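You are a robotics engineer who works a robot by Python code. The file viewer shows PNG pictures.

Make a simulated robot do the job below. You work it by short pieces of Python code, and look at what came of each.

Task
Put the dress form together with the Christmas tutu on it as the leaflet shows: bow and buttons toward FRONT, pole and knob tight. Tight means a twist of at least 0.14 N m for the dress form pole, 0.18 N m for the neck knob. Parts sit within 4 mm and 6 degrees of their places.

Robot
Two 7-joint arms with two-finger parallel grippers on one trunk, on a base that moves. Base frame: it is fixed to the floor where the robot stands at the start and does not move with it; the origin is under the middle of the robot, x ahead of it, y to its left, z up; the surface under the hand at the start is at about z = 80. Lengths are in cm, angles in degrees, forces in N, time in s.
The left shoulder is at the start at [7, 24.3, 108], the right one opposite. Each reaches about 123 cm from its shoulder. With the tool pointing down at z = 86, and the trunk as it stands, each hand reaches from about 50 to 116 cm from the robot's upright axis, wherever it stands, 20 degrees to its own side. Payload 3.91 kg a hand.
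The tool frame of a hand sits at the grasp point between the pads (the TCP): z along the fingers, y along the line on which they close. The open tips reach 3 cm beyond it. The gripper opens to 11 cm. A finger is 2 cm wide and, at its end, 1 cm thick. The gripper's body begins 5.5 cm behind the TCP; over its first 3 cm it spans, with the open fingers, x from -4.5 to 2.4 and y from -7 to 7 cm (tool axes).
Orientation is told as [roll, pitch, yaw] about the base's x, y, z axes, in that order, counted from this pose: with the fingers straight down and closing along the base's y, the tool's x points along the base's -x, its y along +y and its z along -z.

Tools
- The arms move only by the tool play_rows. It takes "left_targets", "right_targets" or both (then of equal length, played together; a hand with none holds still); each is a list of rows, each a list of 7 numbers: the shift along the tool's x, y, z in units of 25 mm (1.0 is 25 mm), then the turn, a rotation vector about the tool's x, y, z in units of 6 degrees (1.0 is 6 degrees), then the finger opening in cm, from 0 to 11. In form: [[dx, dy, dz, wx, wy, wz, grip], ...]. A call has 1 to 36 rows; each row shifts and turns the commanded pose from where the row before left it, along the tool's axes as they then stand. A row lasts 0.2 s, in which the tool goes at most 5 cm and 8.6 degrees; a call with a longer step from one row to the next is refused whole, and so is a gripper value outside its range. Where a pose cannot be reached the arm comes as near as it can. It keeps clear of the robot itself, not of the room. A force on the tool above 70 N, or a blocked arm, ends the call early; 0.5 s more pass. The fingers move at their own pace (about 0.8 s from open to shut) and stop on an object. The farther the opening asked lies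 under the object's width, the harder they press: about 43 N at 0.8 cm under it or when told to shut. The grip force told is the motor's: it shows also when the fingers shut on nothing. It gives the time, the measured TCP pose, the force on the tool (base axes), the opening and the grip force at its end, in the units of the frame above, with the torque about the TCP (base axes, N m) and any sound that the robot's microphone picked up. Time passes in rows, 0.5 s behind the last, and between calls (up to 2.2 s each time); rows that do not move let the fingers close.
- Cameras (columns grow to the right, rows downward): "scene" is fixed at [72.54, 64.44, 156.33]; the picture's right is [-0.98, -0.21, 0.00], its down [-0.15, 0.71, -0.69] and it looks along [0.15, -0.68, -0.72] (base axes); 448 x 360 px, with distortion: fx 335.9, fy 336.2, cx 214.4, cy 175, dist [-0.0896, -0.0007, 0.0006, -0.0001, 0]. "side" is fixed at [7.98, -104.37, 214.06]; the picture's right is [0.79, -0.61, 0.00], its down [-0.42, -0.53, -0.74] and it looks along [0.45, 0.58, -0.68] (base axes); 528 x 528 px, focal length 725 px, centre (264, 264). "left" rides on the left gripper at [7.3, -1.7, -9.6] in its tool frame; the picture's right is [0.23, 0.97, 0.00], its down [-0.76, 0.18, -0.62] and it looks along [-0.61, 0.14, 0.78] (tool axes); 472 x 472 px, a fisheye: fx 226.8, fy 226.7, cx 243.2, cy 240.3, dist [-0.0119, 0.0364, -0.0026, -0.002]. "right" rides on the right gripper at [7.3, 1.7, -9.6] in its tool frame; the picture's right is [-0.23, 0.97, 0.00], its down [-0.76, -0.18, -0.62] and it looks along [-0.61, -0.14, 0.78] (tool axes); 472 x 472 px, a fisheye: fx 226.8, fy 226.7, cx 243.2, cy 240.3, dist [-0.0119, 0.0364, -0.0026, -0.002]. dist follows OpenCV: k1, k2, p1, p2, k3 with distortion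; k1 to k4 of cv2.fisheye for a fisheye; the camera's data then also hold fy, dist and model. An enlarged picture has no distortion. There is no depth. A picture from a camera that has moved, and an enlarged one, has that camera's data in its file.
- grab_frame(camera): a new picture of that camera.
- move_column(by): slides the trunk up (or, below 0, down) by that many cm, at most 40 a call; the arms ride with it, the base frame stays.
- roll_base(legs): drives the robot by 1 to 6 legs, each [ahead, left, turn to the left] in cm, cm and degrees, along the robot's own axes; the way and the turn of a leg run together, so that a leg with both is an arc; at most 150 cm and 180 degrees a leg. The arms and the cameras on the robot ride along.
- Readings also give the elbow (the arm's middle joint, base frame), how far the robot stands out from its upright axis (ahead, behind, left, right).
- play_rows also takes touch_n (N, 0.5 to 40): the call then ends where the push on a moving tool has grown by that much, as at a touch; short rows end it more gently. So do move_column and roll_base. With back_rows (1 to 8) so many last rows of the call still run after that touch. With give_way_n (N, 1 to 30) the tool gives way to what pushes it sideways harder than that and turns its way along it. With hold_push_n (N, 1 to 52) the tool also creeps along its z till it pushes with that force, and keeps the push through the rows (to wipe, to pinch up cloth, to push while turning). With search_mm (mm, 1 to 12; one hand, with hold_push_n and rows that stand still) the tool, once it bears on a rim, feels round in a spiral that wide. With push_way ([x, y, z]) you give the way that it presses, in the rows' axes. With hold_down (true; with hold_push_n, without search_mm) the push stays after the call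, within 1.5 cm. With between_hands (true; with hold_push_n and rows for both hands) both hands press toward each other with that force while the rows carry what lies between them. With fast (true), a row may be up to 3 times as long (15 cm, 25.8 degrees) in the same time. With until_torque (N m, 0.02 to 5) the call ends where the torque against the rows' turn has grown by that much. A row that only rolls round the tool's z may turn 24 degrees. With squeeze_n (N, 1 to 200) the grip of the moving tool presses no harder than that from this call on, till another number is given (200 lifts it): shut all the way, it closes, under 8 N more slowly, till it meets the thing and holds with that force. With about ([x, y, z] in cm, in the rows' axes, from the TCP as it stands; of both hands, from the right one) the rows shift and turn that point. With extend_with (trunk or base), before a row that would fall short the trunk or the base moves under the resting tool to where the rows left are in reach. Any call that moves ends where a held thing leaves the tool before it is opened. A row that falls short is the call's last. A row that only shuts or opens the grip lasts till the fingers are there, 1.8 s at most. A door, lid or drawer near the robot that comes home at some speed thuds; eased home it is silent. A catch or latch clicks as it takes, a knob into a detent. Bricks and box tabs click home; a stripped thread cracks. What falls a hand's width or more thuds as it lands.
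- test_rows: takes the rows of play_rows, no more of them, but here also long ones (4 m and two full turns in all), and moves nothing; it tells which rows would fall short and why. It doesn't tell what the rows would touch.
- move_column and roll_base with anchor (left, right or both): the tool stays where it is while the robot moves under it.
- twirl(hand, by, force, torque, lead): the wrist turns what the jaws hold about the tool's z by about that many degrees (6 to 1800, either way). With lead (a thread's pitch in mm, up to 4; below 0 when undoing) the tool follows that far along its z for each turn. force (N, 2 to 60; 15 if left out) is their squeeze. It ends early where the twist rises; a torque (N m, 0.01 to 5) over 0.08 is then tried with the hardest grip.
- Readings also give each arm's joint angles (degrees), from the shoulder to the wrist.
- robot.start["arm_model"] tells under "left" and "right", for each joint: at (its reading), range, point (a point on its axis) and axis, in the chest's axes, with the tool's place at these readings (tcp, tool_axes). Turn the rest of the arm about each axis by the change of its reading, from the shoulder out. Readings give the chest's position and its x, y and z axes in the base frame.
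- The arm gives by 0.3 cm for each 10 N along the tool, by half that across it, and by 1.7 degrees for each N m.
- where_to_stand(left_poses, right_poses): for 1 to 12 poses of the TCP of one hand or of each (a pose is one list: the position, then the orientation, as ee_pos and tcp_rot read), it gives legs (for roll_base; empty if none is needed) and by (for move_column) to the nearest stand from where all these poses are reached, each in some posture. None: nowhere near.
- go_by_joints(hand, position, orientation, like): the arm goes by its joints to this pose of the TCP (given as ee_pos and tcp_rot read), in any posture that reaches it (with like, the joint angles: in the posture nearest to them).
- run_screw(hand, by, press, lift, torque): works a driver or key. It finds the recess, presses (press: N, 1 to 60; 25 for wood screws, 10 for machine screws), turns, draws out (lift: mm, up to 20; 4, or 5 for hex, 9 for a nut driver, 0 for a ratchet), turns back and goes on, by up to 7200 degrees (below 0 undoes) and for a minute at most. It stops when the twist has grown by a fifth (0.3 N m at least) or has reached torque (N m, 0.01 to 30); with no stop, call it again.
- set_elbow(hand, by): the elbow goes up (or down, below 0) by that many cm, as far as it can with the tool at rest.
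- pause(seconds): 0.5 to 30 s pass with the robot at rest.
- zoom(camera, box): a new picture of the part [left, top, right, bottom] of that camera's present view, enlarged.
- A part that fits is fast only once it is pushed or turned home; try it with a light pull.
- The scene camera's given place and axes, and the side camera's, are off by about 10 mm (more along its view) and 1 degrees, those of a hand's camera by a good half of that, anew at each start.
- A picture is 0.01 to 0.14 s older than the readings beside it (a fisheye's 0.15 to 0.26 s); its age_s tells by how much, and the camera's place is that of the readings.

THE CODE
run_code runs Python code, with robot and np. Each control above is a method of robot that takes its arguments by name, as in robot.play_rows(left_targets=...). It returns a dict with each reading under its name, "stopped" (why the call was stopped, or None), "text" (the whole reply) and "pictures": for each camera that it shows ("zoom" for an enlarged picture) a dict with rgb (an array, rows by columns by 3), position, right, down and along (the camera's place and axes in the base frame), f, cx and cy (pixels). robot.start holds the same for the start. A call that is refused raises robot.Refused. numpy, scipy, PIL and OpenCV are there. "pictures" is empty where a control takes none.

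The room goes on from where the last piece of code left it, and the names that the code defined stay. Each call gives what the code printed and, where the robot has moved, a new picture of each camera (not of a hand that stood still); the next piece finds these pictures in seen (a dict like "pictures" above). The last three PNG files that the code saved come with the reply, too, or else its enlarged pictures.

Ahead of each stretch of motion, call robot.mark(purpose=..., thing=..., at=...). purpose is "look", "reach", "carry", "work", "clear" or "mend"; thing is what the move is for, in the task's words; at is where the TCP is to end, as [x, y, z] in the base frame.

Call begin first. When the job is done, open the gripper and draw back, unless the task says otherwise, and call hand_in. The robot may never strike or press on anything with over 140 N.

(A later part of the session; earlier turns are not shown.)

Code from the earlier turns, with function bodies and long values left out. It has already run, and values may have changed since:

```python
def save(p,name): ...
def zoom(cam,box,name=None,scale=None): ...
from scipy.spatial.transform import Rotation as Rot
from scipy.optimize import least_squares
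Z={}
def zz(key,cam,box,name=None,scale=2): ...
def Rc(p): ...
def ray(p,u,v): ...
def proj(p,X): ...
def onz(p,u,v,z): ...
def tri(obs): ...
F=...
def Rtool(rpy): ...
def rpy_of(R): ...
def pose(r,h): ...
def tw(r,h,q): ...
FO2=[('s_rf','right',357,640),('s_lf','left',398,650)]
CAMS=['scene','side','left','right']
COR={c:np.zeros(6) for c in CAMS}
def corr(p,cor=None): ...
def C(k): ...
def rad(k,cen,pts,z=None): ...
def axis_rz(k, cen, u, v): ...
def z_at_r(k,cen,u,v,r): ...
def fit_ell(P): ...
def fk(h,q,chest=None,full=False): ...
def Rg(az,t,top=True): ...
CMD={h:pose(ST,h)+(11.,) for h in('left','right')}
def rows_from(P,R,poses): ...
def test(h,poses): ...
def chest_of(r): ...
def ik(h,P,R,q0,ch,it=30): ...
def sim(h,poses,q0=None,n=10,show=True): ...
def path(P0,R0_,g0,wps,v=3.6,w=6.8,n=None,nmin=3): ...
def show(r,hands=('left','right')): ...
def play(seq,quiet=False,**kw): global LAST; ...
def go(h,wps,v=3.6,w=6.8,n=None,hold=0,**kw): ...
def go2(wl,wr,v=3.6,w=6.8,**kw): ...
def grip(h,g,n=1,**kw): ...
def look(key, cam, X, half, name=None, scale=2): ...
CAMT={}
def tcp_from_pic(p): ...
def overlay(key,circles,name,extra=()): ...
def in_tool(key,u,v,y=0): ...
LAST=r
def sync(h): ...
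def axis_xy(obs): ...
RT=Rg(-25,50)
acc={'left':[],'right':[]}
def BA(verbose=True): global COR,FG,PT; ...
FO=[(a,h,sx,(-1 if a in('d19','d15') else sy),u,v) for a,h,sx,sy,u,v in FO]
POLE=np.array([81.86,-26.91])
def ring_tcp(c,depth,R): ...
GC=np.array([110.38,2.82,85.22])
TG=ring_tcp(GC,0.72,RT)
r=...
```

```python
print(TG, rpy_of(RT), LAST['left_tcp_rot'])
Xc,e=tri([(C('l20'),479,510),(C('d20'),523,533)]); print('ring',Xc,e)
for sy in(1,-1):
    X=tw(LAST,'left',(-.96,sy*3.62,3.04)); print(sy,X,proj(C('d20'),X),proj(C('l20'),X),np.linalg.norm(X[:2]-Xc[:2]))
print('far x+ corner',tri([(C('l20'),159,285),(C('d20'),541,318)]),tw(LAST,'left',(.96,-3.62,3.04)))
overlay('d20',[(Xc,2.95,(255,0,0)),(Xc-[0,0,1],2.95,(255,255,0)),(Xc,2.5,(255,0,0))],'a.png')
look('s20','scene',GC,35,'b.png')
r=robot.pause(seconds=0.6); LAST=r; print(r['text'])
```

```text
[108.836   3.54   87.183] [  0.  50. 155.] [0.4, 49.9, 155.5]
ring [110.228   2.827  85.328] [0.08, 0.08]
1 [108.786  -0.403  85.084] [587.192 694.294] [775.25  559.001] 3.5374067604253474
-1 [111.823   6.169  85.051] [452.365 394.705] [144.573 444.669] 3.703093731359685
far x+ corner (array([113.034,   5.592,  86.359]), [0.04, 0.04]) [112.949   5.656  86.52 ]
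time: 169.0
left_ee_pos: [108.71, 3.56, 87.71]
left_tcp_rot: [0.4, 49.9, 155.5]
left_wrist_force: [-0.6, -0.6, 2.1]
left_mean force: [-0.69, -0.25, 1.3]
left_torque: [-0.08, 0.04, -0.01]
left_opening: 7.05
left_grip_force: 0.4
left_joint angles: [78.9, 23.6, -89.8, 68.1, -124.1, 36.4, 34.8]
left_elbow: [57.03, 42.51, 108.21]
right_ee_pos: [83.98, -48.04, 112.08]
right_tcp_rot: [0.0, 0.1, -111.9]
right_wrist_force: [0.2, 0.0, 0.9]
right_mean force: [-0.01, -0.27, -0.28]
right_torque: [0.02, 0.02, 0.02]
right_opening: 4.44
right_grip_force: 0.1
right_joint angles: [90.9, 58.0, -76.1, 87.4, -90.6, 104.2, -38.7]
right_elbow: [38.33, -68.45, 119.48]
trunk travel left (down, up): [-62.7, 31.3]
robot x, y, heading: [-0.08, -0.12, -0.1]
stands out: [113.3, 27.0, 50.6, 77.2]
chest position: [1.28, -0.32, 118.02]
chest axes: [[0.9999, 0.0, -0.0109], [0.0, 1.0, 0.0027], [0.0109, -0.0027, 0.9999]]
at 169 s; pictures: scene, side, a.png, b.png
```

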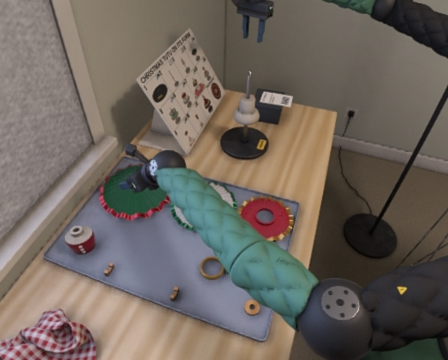

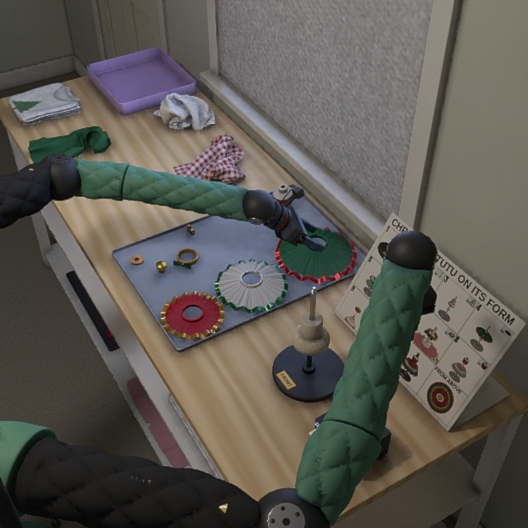

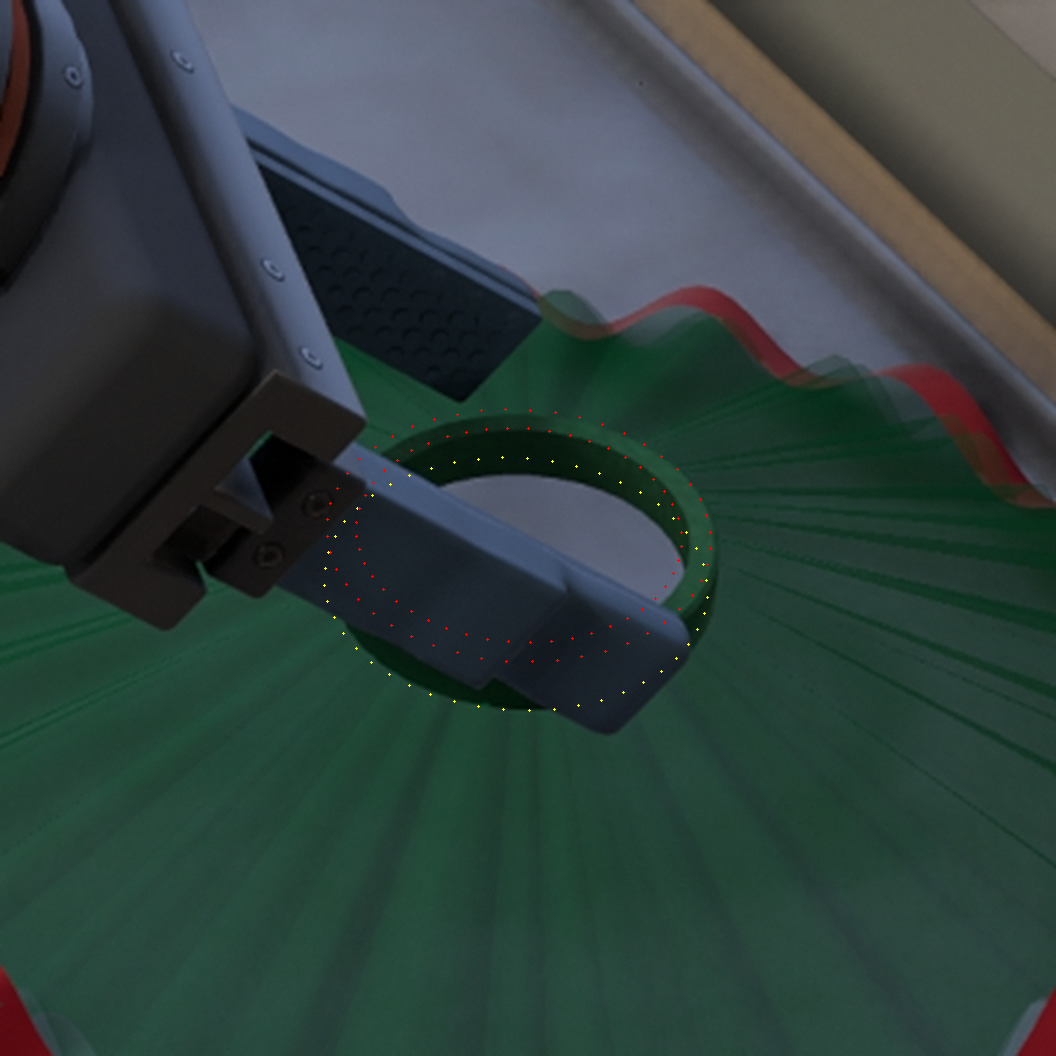

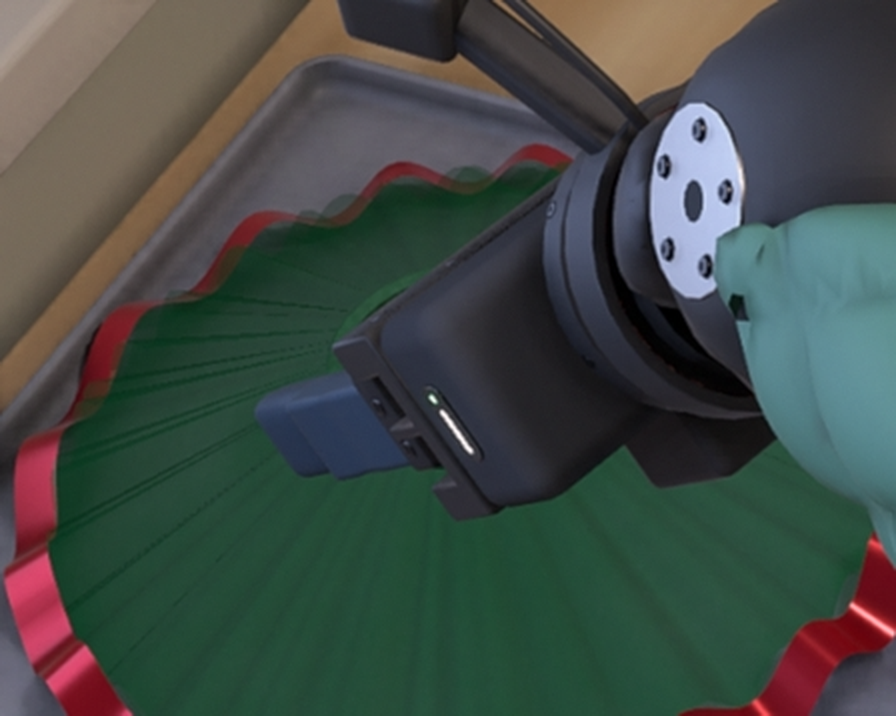

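```python
r=grip('left',0,n=4,squeeze_n=20); print(r['text'][:330])
look('l21','left',GC,75,'a.png'); print(proj(C('l21'),GC))
look('d21','side',GC,30,'c.png'); print(proj(C('d21'),GC))
```

```text
t 170.7 stopped: None
left pos [108.78   3.56  87.85] err [ 0.02 -0.05  0.09] [ 0.  -0.1 -0.1] F [-0.5, -3.5, 6.8] T [-0.12, -0.05, -0.21] open 5.85 grip 20.2 
   q [78.9, 23.5, -89.8, 68.1, -124.6, 36.4, 35.1] elbow [57.19, 42.51, 108.33]
{"left joints allow a turn about the tool's z of": [250.0, -180.0], 'robot x, y, heading': [-0.08, -0.12, -0.1], 'chest position': [1.26, -0.24, 118.17]}
time: 170.7
left_ee_pos: [108.78, 3.56, 87.85]
left_tcp_rot: [0.3, 50.0, 155.3]
left_wrist_force: [-0.5, -3.5, 6.8]
left_mean force: [-1.44, -1.35, 5.05]
left_torque: [-0.12, -0.05, -0.21]
left_opening: 5.85
left_grip_force: 20.2
left_joint angles: [78.9, 23.5, -89.8, 68.1, -124.6, 36.4, 35.1]
left_elbow: [57.19, 42.51, 108.33]

[479.359 493.335]
[525.759 535.173]
at 171 s; pictures: scene, left, side, a.png, c.png
```

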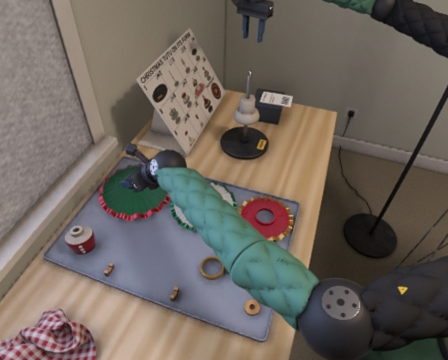

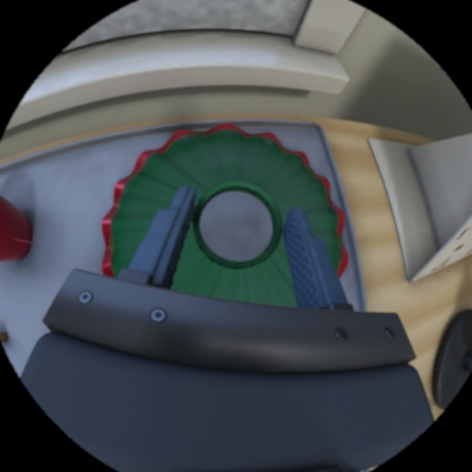

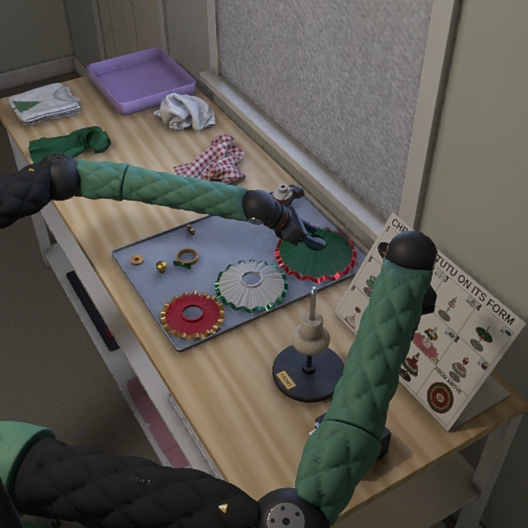

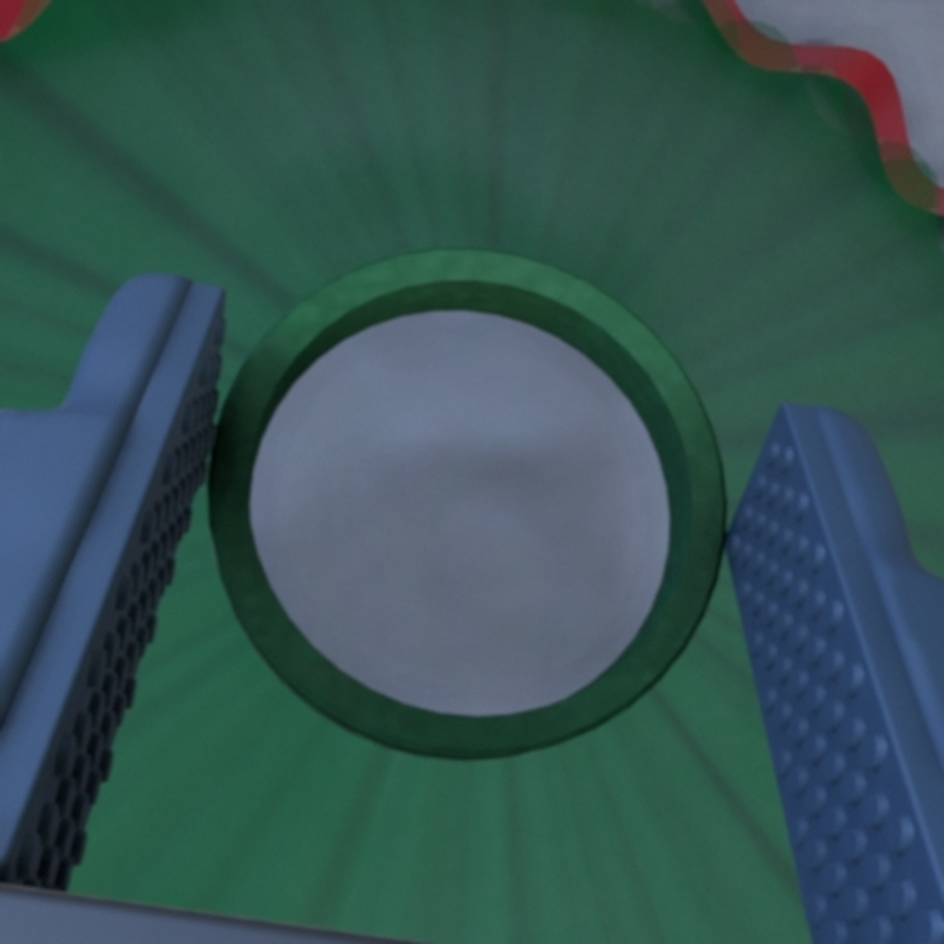

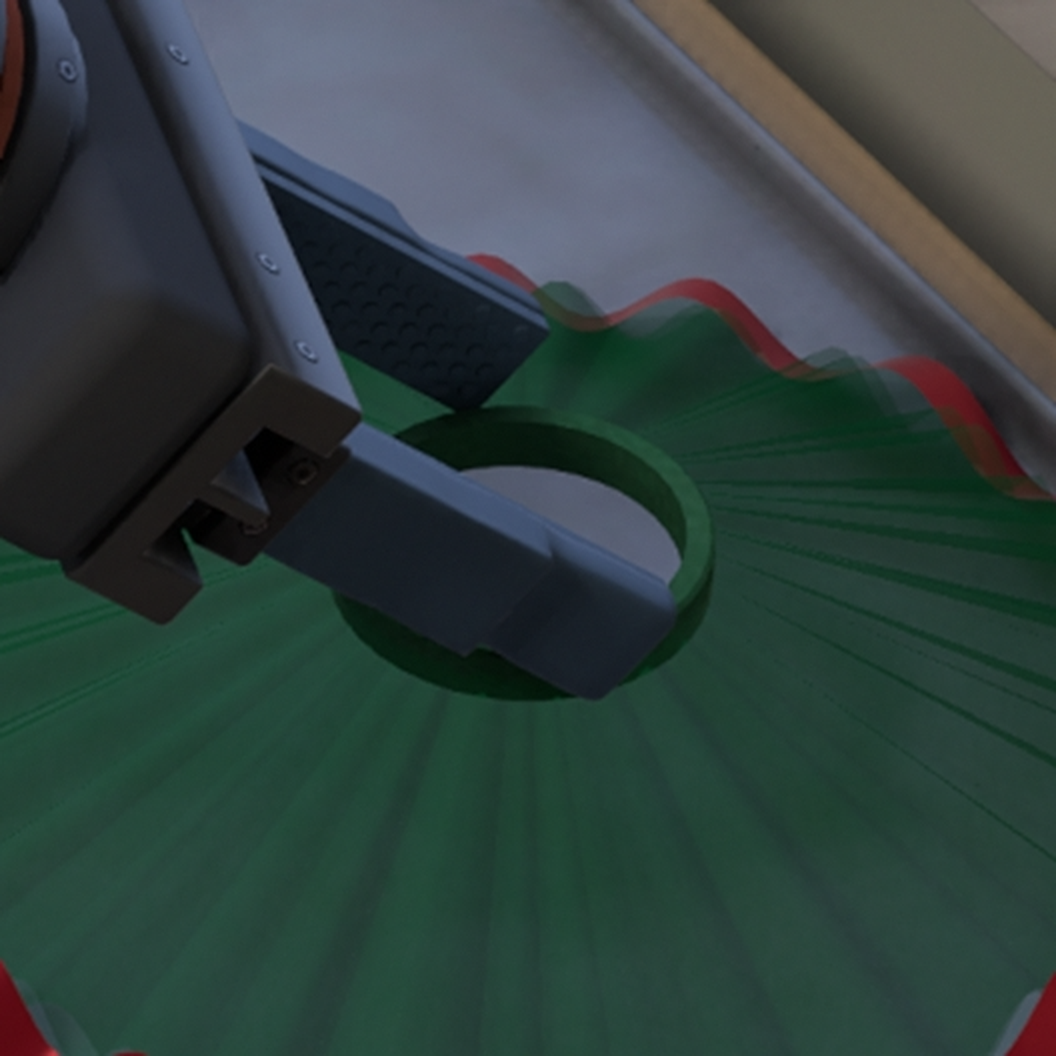

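```python
robot.mark(purpose='carry',thing='green tutu tier',at=[80.3,-26.2,98.7])
sync('left'); P,R,g=CMD['left']
r=go('left',[(P+[0,0,2.2],R,0)],v=.5,hold=2); print(r['text'][:200])
look('l22','left',GC+[0,0,2],75,'a.png')
look('d22','side',GC+[0,0,1],50,'b.png')
look('s22','scene',GC+[0,0,1],50,'c.png')
```

```text
t 172.8 stopped: None
left pos [108.79   3.6   89.85] err [ 0.01  0.04 -0.2 ] [0.1 0.2 0.1] F [0.0, 0.4, -0.7] T [0.0, 0.03, 0.03] open 5.85 grip 19.8 
   q [79.9, 23.9, -89.3, 69.1, -123.7, 37.9, 34.8] elbow [57.01, 42.82, 109.37]
{"left joints allow a turn about the tool's z of": [240.0, -180.0], 'robot x, y, heading': [-0.08, -0.12, -0.1], 'chest position': [1.28, -0.32, 118.0]}
time: 172.8
left_ee_pos: [108.79, 3.6, 89.85]
left_tcp_rot: [0.2, 49.8, 155.3]
left_wrist_force: [0.0, 0.4, -0.7]
left_mean force: [0.02, -0.13, 0.24]
left_torque: [0.0, 0.03, 0.03]
left_opening: 5.85
at 173 s; pictures: scene, left, side, a.png, b.png, c.png
```

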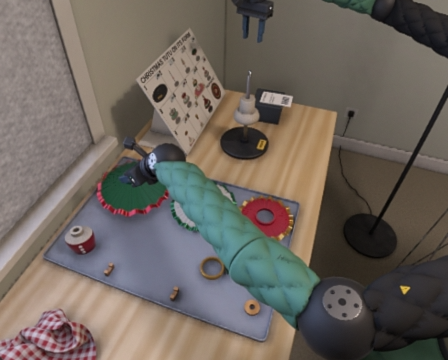

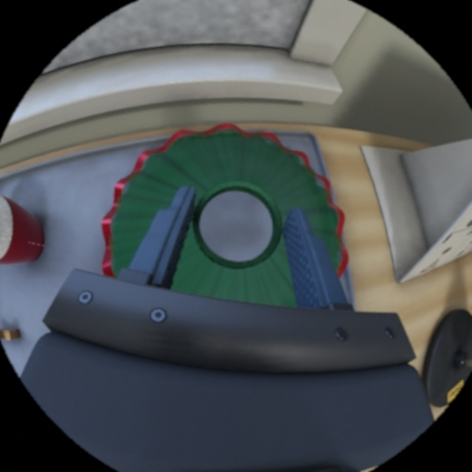

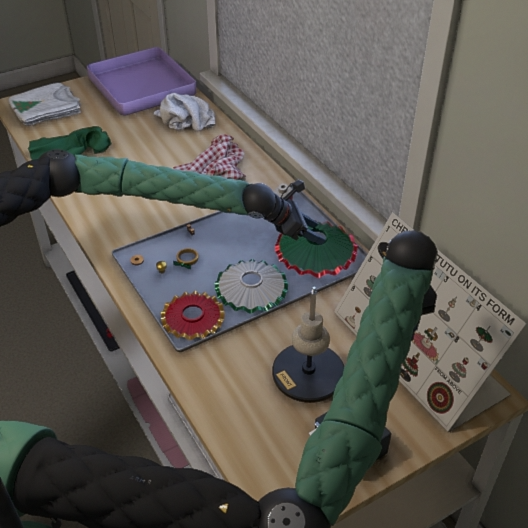

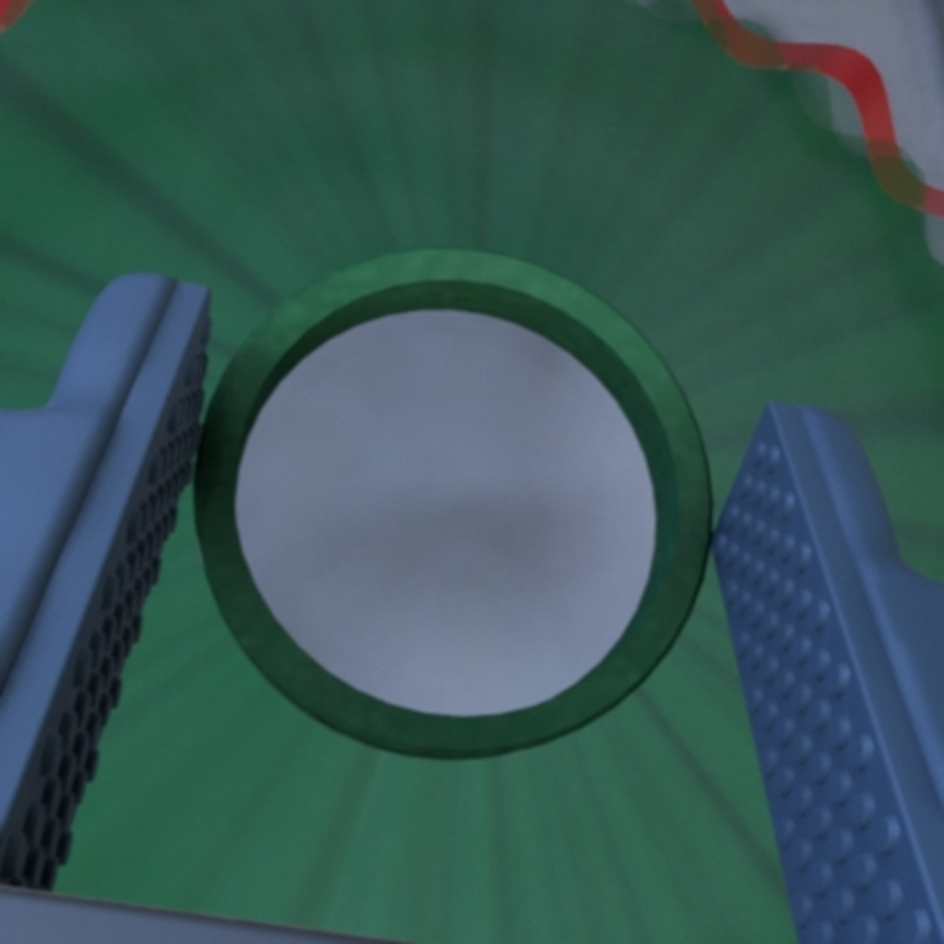

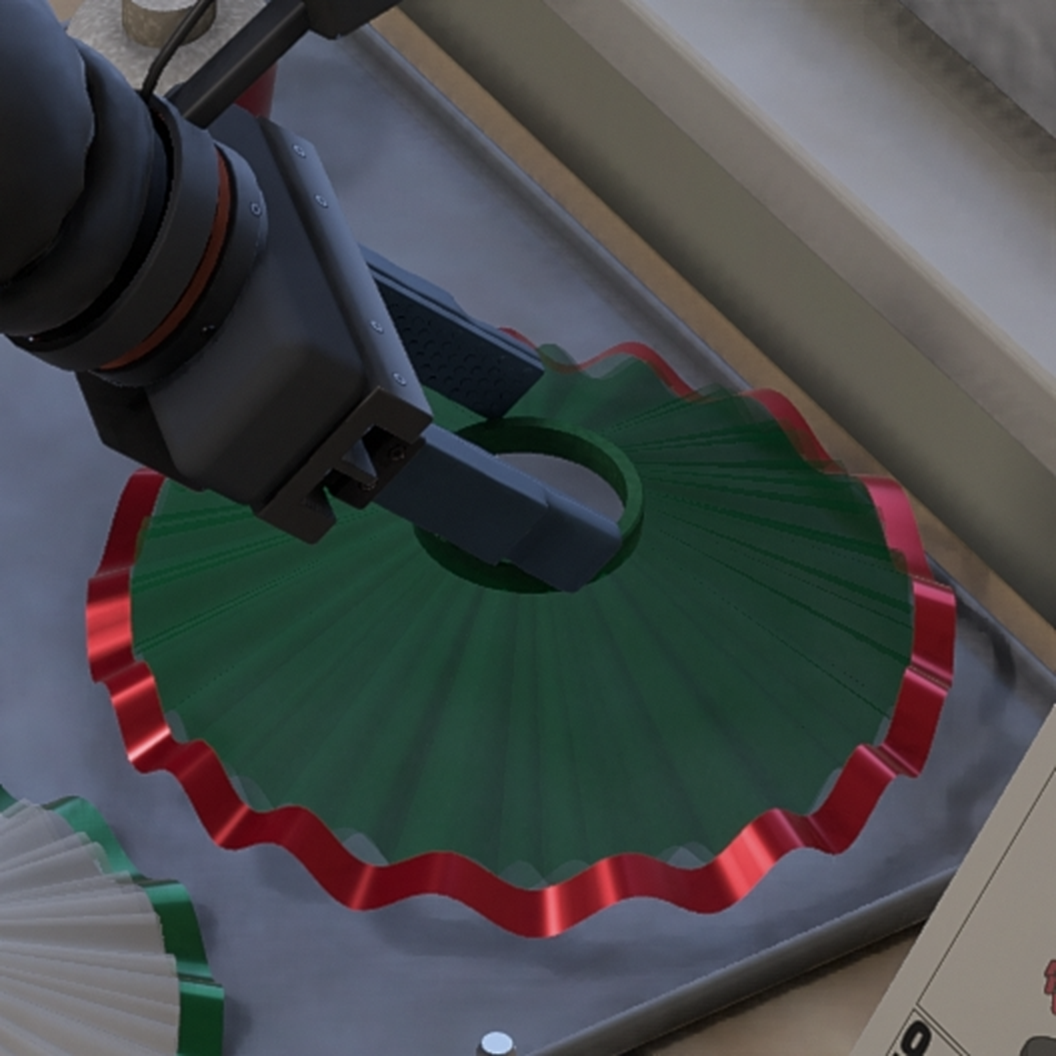

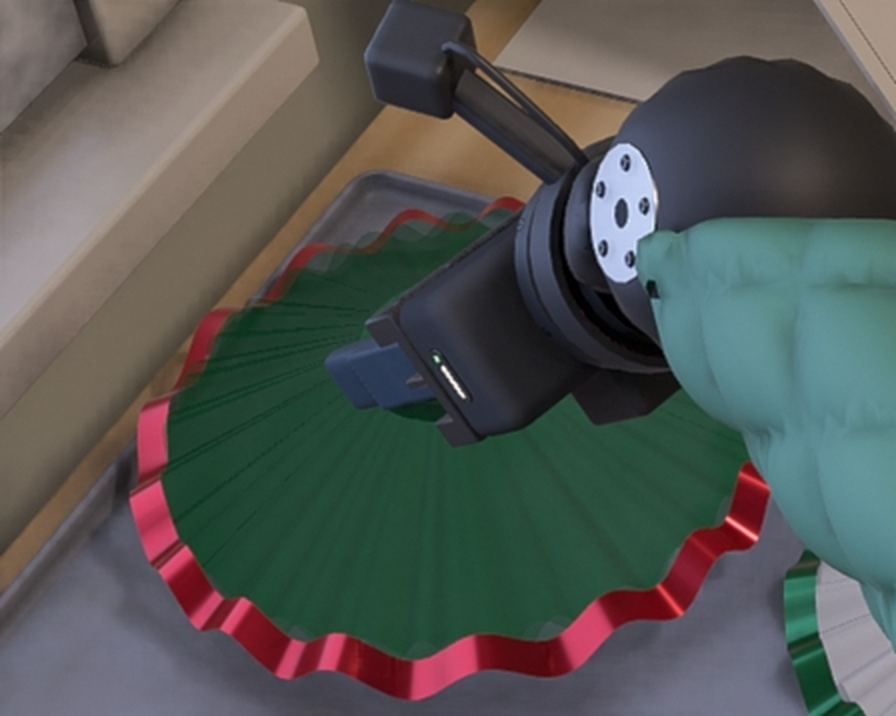

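```python
X,e=tri([(C('l21'),467,501),(C('d21'),519,524)]); print(X,e)
P,R=pose(Z['l21']['state'],'left'); ring_t=R.T@(X-P); print(ring_t, X-P)
ring_t[1]=0
sync('left'); P,R,g=CMD['left']; R=RT
def at(c,t,R): return np.array(c,float)-R@t
wps=[(at((108,3,94),ring_t,R),R,0),(at((95,-1,108),ring_t,R),R,0),(at((86,-13,115),ring_t,R),R,0),(at((POLE[0],POLE[1]+1.5,115),ring_t,R),R,0),(at((*POLE,111),ring_t,R),R,0),(at((*POLE,100.7),ring_t,R),R,0)]
s=path(*CMD['left'],wps,v=2.4); print(len(s))
for p in s[::2]: print((p[0]+p[1]@ring_t).round(1),end=' ')
r=play({'left':s+[s[-1]]})
RC=tw(LAST,'left',ring_t); print(RC)
look('l23','left',RC,75,'a.png'); look('d23','side',RC,30,'b.png'); look('s23','scene',RC,28,'c.png')
for k in('l23','d23','s23'): print(proj(C(k),[RC,np.r_[POLE,98.9]]))
```

```text
[110.337   2.99   85.356] [0.04, 0.04]
[-0.848 -0.148  2.868] [ 1.557 -0.57  -2.494]
33
[110.2   2.9  87.7] [109.3   3.   90.9] [107.4   3.   95. ] [104.7   2.5  98.8] [101.3   1.6 102.4] [ 97.8   0.3 105.6] [ 94.7  -1.2 108.3] [ 91.8  -3.7 111. ] [ 89.1  -7.4 113.4] [ 86.8 -11.5 114.9] [ 84.8 -15.8 115. ] [ 82.9 -20.9 115. ] [ 81.9 -25.  115. ] [ 81.9 -26.9 111.3] [ 81.9 -26.9 106.7] [ 81.9 -26.9 102.3] [ 81.9 -26.9 100.7] t 179.7 stopped: None
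left pos [ 80.42 -26.15 103.02] err [ 0.06  0.06 -0.17] [ 0.2 -0.2  0.2] F [0.7, 0.6, -0.4] T [0.01, 0.0, -0.06] open 5.85 grip 20.7 
   q [89.1, 10.2, -91.1, 98.6, -139.0, 69.4, 73.3] elbow [60.99, 30.19, 116.73]
{"left joints allow a turn about the tool's z of": [210.0, -130.0], 'robot x, y, heading': [-0.08, -0.12, -0.1], 'chest position': [1.29, -0.56, 117.95]}
[ 81.928 -26.834 100.53 ]
[[473.941 488.474]
 [462.106 526.033]]
[[536.182 529.751]
 [530.171 626.503]]
[[443.387 365.958]
 [441.29  435.146]]
at 180 s; pictures: scene, left, side, a.png, b.png, c.png
```

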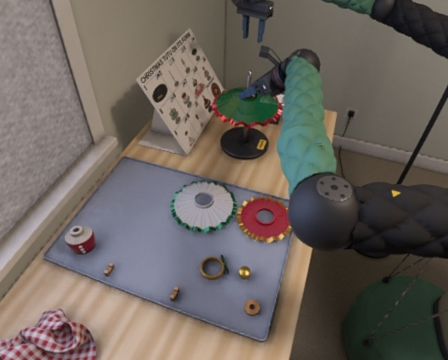

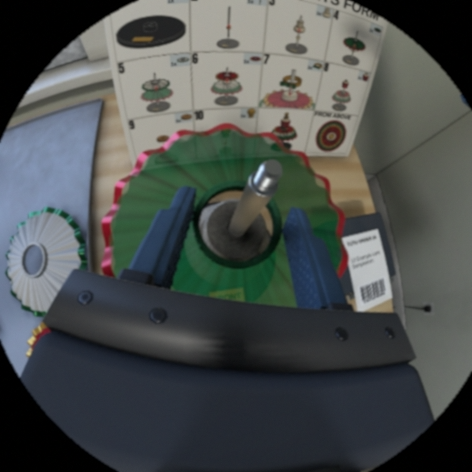

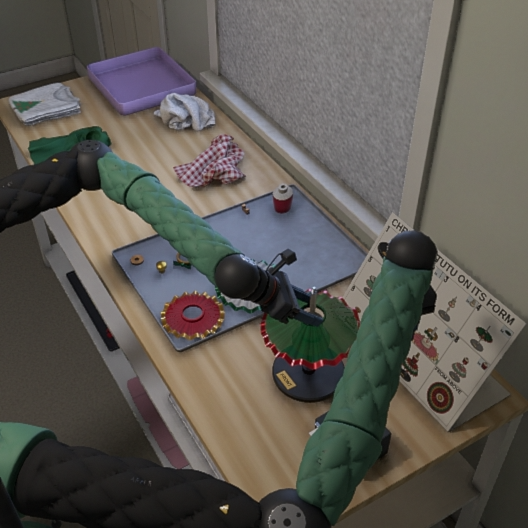

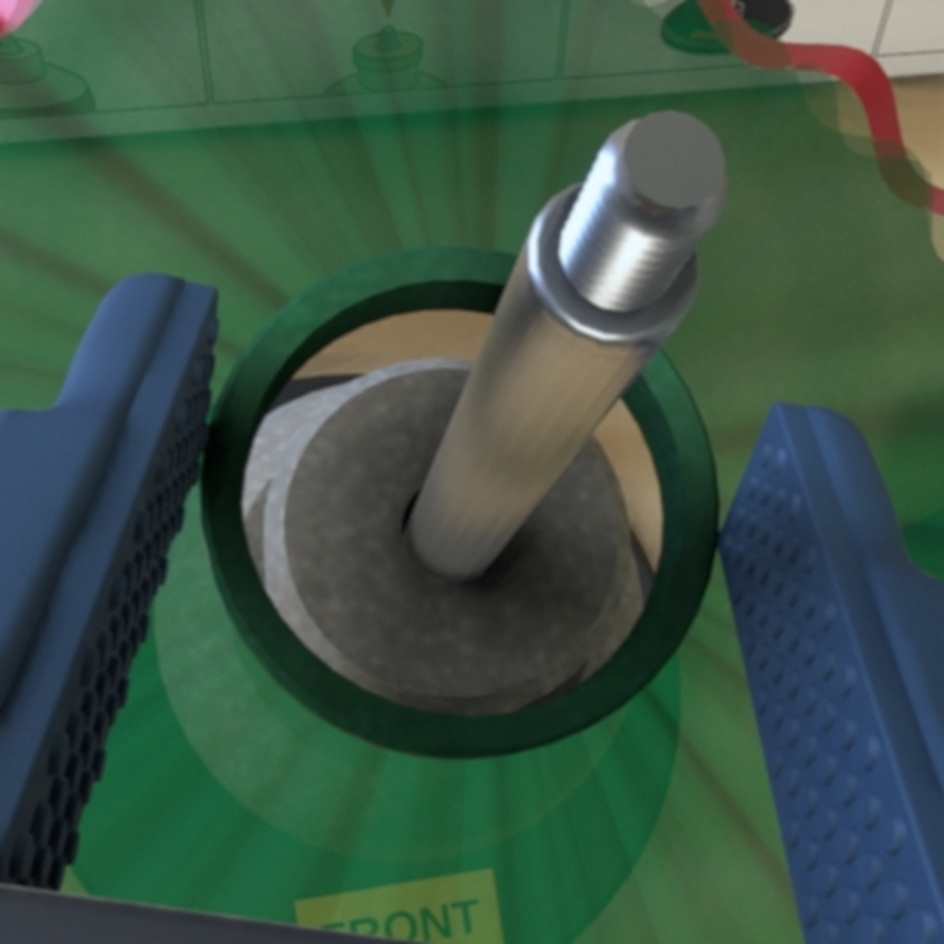

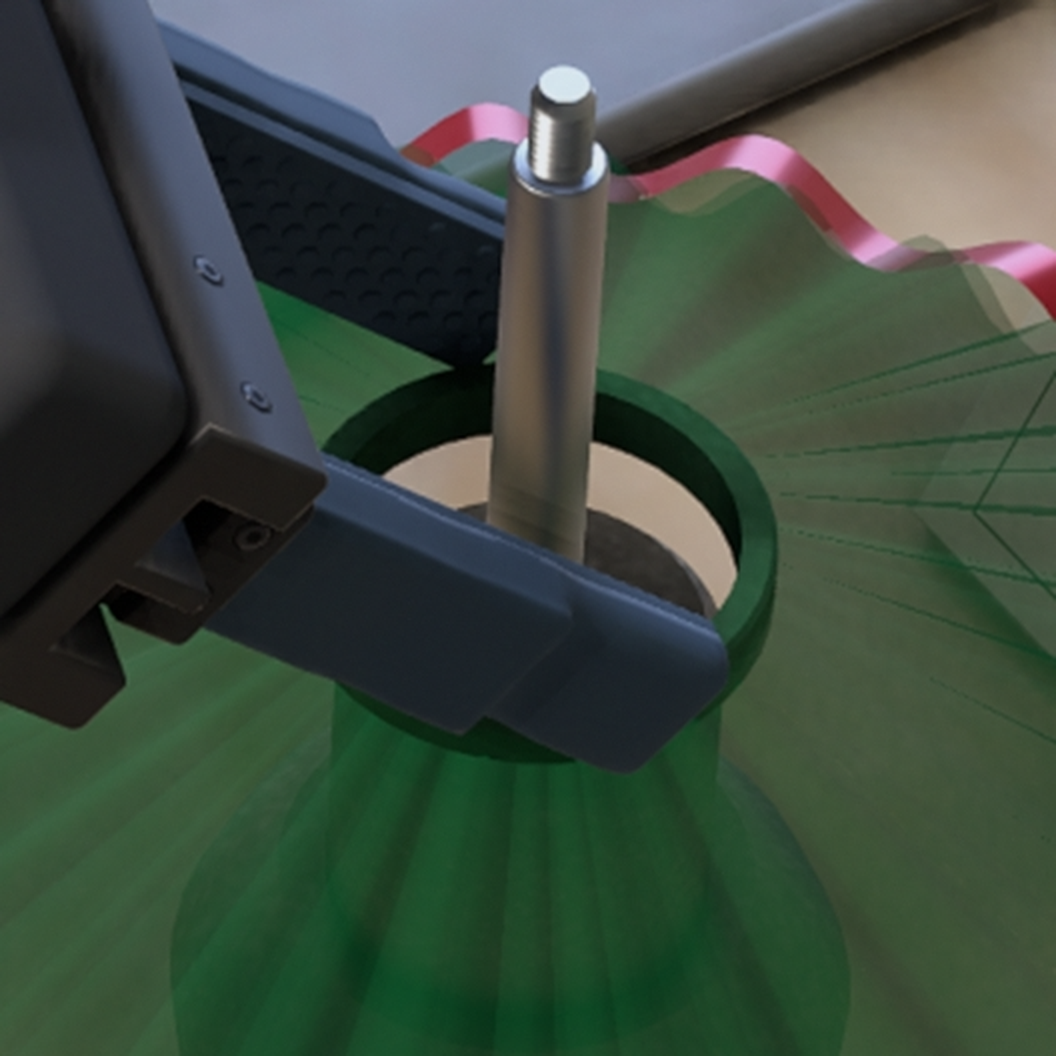

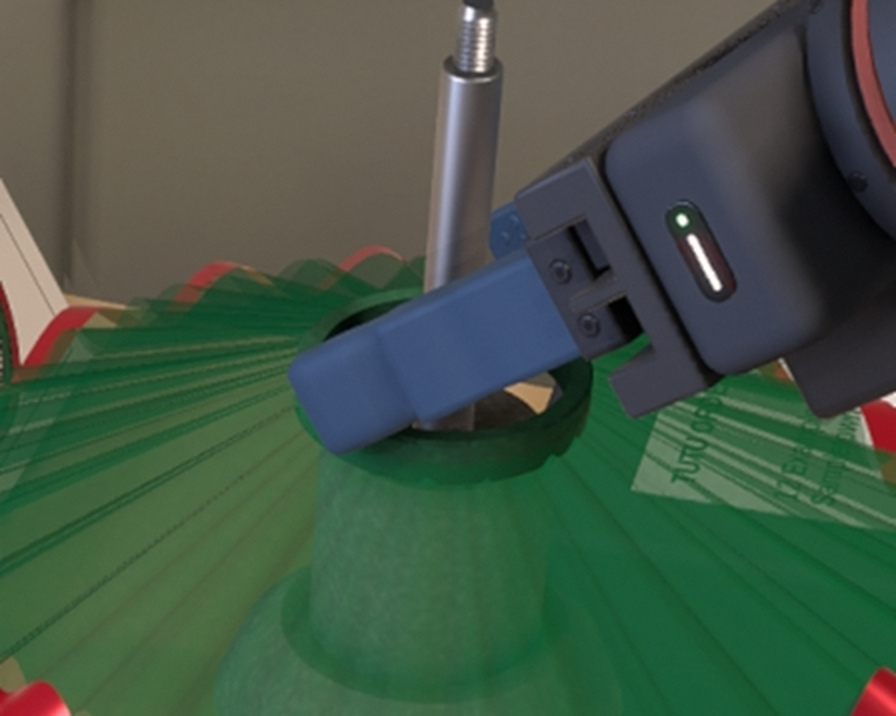

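```python
a=onz(C('l23'),460,501,100.55); b=onz(C('l23'),457,531,98.9); print(a,b,a-b)
print('ring',tri([(C('l23'),460,501),(C('d23'),538,535)]),'pole top',tri([(C('l23'),672,159),(C('d23'),564,84)]))
overlay('d23',[(RC,2.97,(255,0,0)),(np.r_[POLE,98.9],2.15,(255,255,0))],'a.png')
overlay('s23',[(RC,2.97,(255,0,0)),(np.r_[POLE,98.9],2.15,(255,255,0)),(np.r_[POLE,95.0],2.4,(255,255,0))],'b.png')
```

```text
[ 81.825 -26.638 100.55 ] [ 81.816 -26.832  98.9  ] [0.008 0.194 1.65 ]
ring (array([ 81.958, -26.731, 100.301]), [0.09, 0.09]) pole top (array([ 81.864, -26.791, 108.158]), [0.09, 0.09])
at 180 s; pictures: a.png, b.png
```

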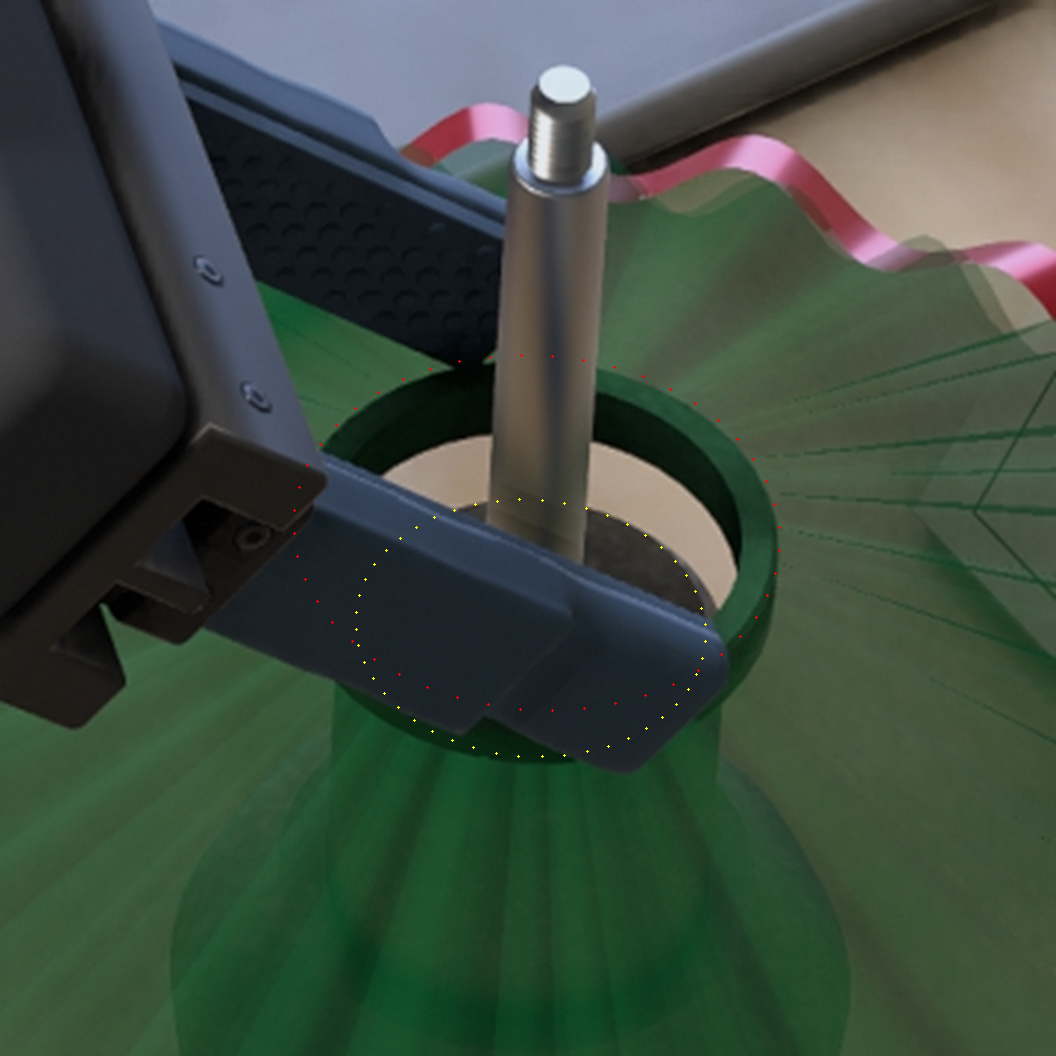

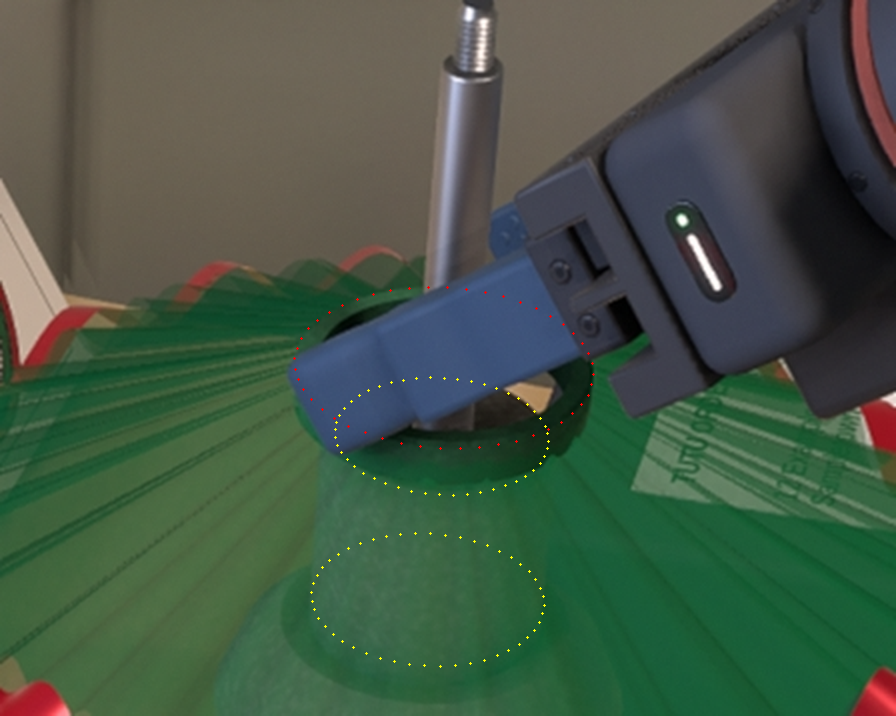

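```python
sync('left'); P,R,g=CMD['left']
dz=np.cumsum([.15,.25,.25,.2,.2,.3]+[.45]*6+[.3,.2,.15,.12,.12,.12,.12,.12]); print(dz[-1])
r=play({'left':[(P+[-.04,-.13,-d],R,0) for d in dz]},touch_n=3)
RC=tw(LAST,'left',ring_t); print(RC)
look('l24','left',RC,75,'a.png'); look('d24','side',RC+[0,0,3],50,'b.png'); look('s24','scene',RC+[0,0,1],45,'c.png')
```

```text
5.300000000000002
t 184.0 stopped: None
left pos [ 80.3  -26.32  97.87] err [-0.08 -0.04  0.15] [-0.1  0.  -0.1] F [-0.5, 0.2, 1.1] T [-0.05, -0.01, -0.01] open 5.85 grip 20.5 
   q [85.2, 9.9, -93.1, 97.9, -143.8, 67.7, 74.9] elbow [60.51, 29.87, 114.01]
{"left joints allow a turn about the tool's z of": [300.0, -130.0], 'robot x, y, heading': [-0.08, -0.12, -0.1], 'chest position': [1.19, -0.48, 118.6]}
[ 81.806 -27.009  95.38 ]
at 184 s; pictures: scene, left, side, a.png, b.png, c.png
```

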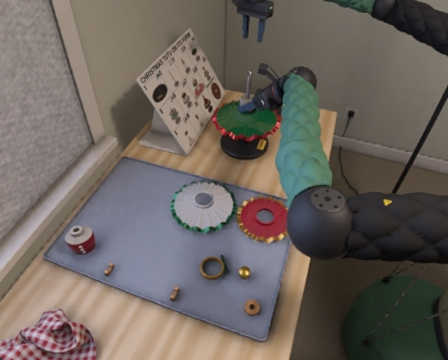

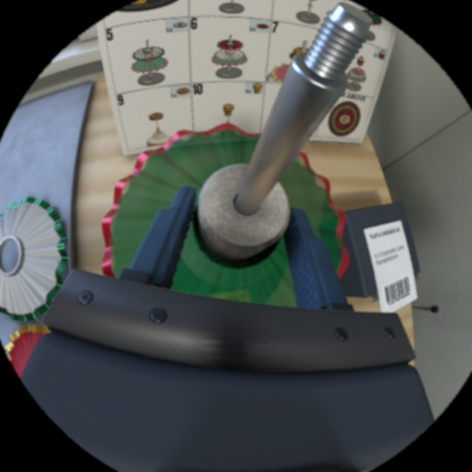

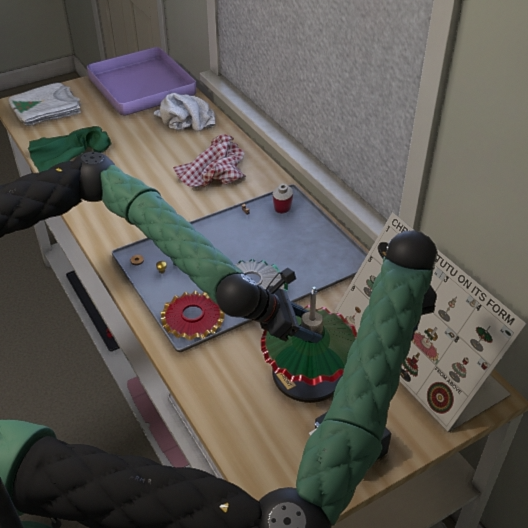

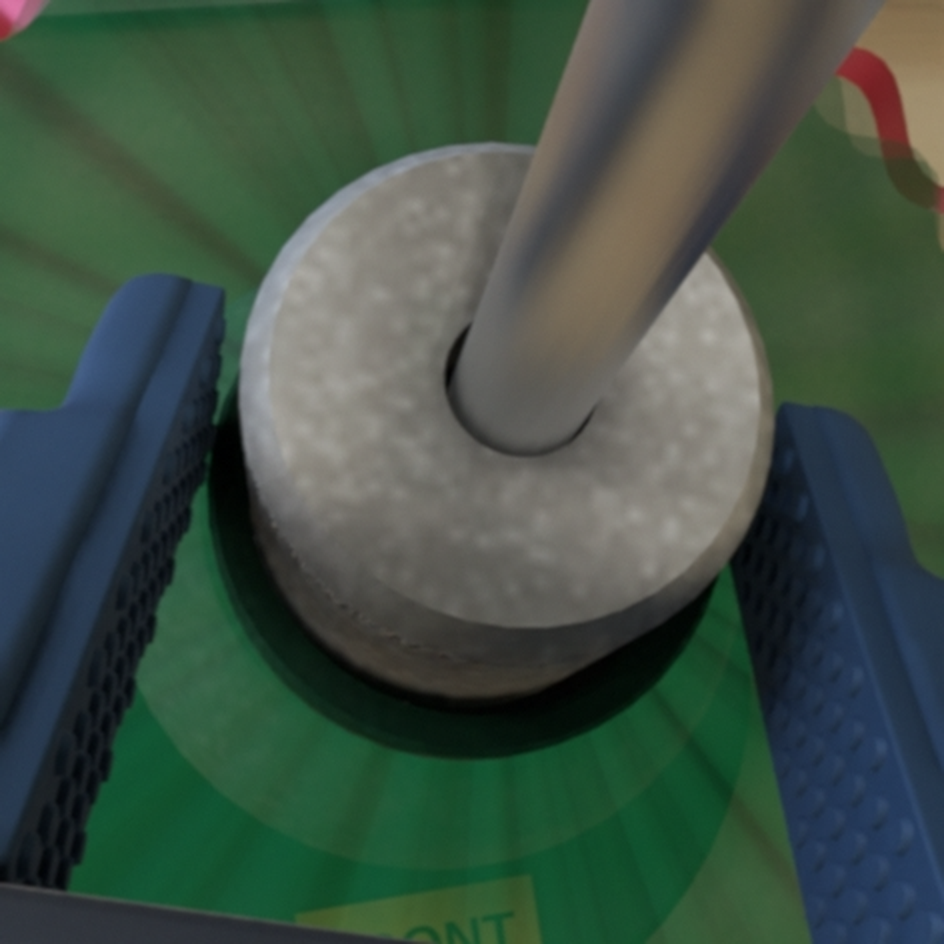

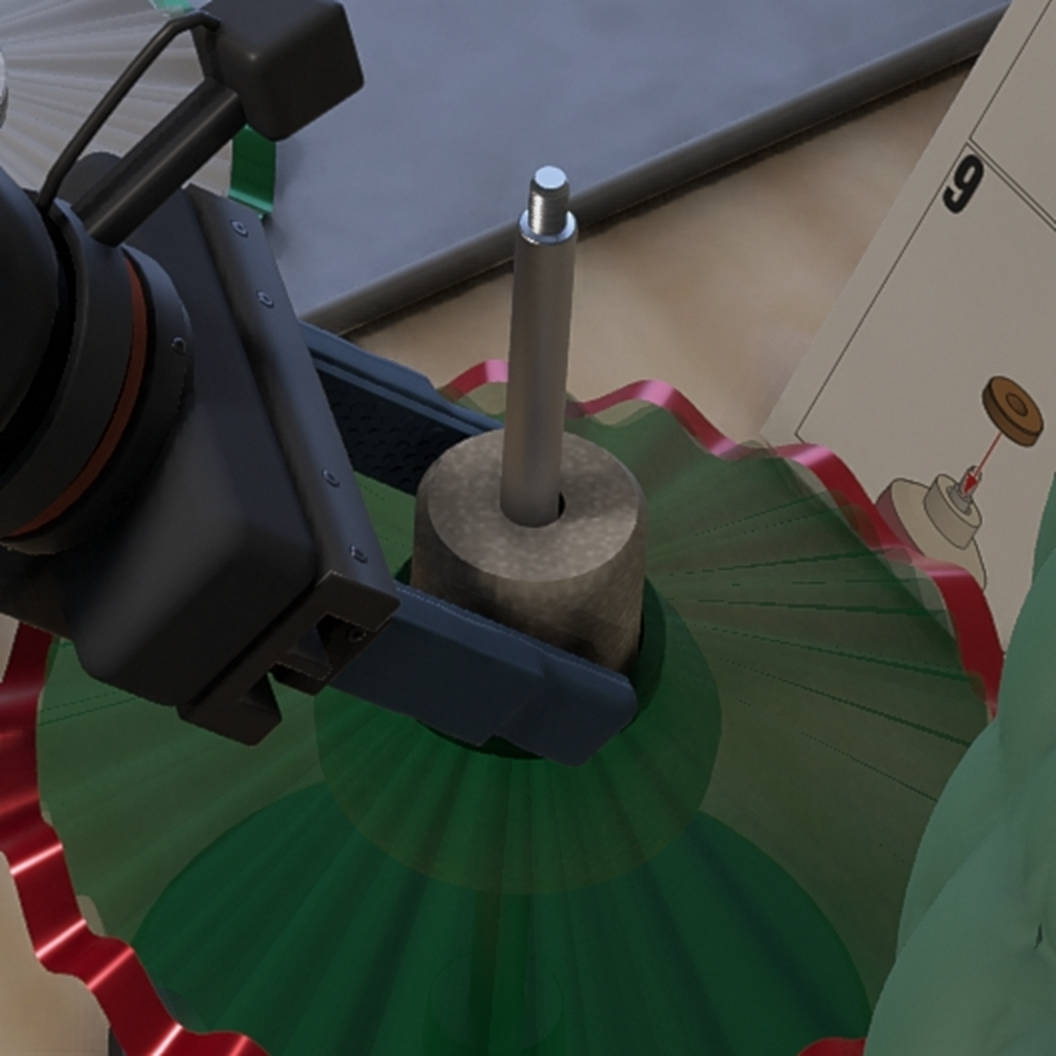

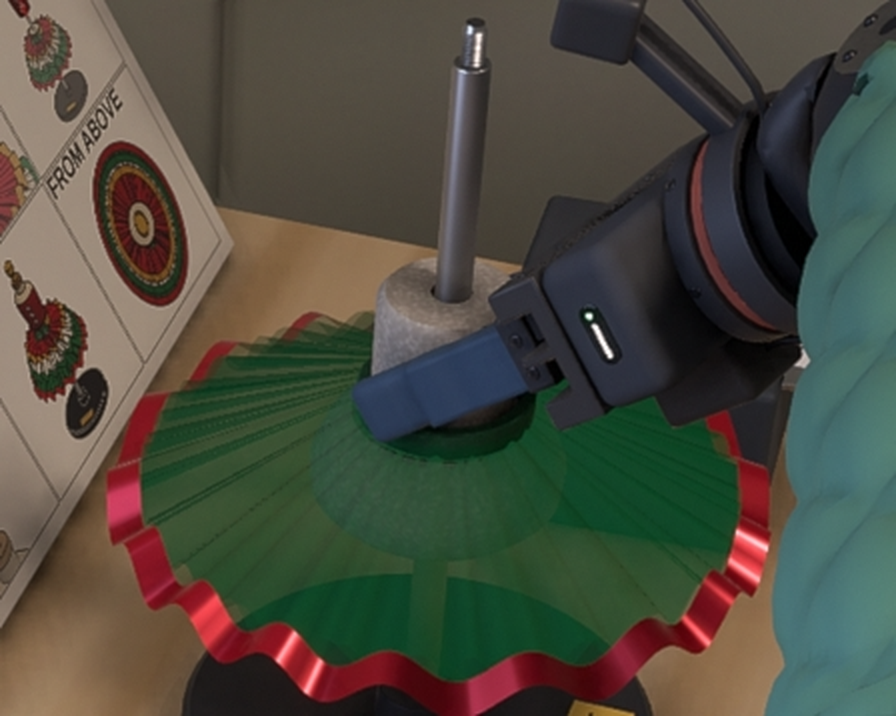

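```python
def leave_and_reach(thing_done,thing,TGt,Rn,op,mid,pre=(-1.6,.75,2.8),op0=7.2):
    sync('left'); P,R,g=CMD['left']
    robot.mark(purpose='clear',thing=thing_done,at=[float(x) for x in P-R[:,2]*6])
    grip('left',op0,n=1,quiet=True)
    robot.mark(purpose='reach',thing=thing,at=[float(x) for x in TGt])
    wps=[(P-R[:,2]*6,R,op0)]+mid+[(TGt+np.array(pre),Rn,op)]
    return go('left',wps,v=3.2,hold=1)
WC=PT['white'].copy()
r=leave_and_reach('green tutu tier','white tutu tier',ring_tcp(WC,.5,RT),RT,6.9,[((77.5,-13,101),RT,7.0),((83,2,94),RT,6.9)])
look('l25','left',WC,70,'a.png'); print(proj(C('l25'),WC))
look('d25','side',WC,35,'b.png'); print(proj(C('d25'),WC))
look('s25','scene',np.r_[POLE,96],45,'c.png')
```

```text
t 188.3 stopped: None
left pos [85.54  5.2  88.47] err [-0.04 -0.2   0.09] [ 0.1  0.3 -0. ] F [-0.1, 0.0, 0.7] T [-0.01, 0.03, -0.02] open 6.9 grip 0.1 
   q [79.8, 39.7, -95.6, 107.1, -145.8, 49.6, 64.0] elbow [50.02, 56.09, 110.02]
{"left joints allow a turn about the tool's z of": [290.0, -170.0], 'robot x, y, heading': [-0.08, -0.12, -0.1], 'chest position': [1.12, -0.24, 118.12]}
[477.03  499.541]
[531.085 522.483]
at 188 s; pictures: scene, left, side, a.png, b.png, c.png
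```

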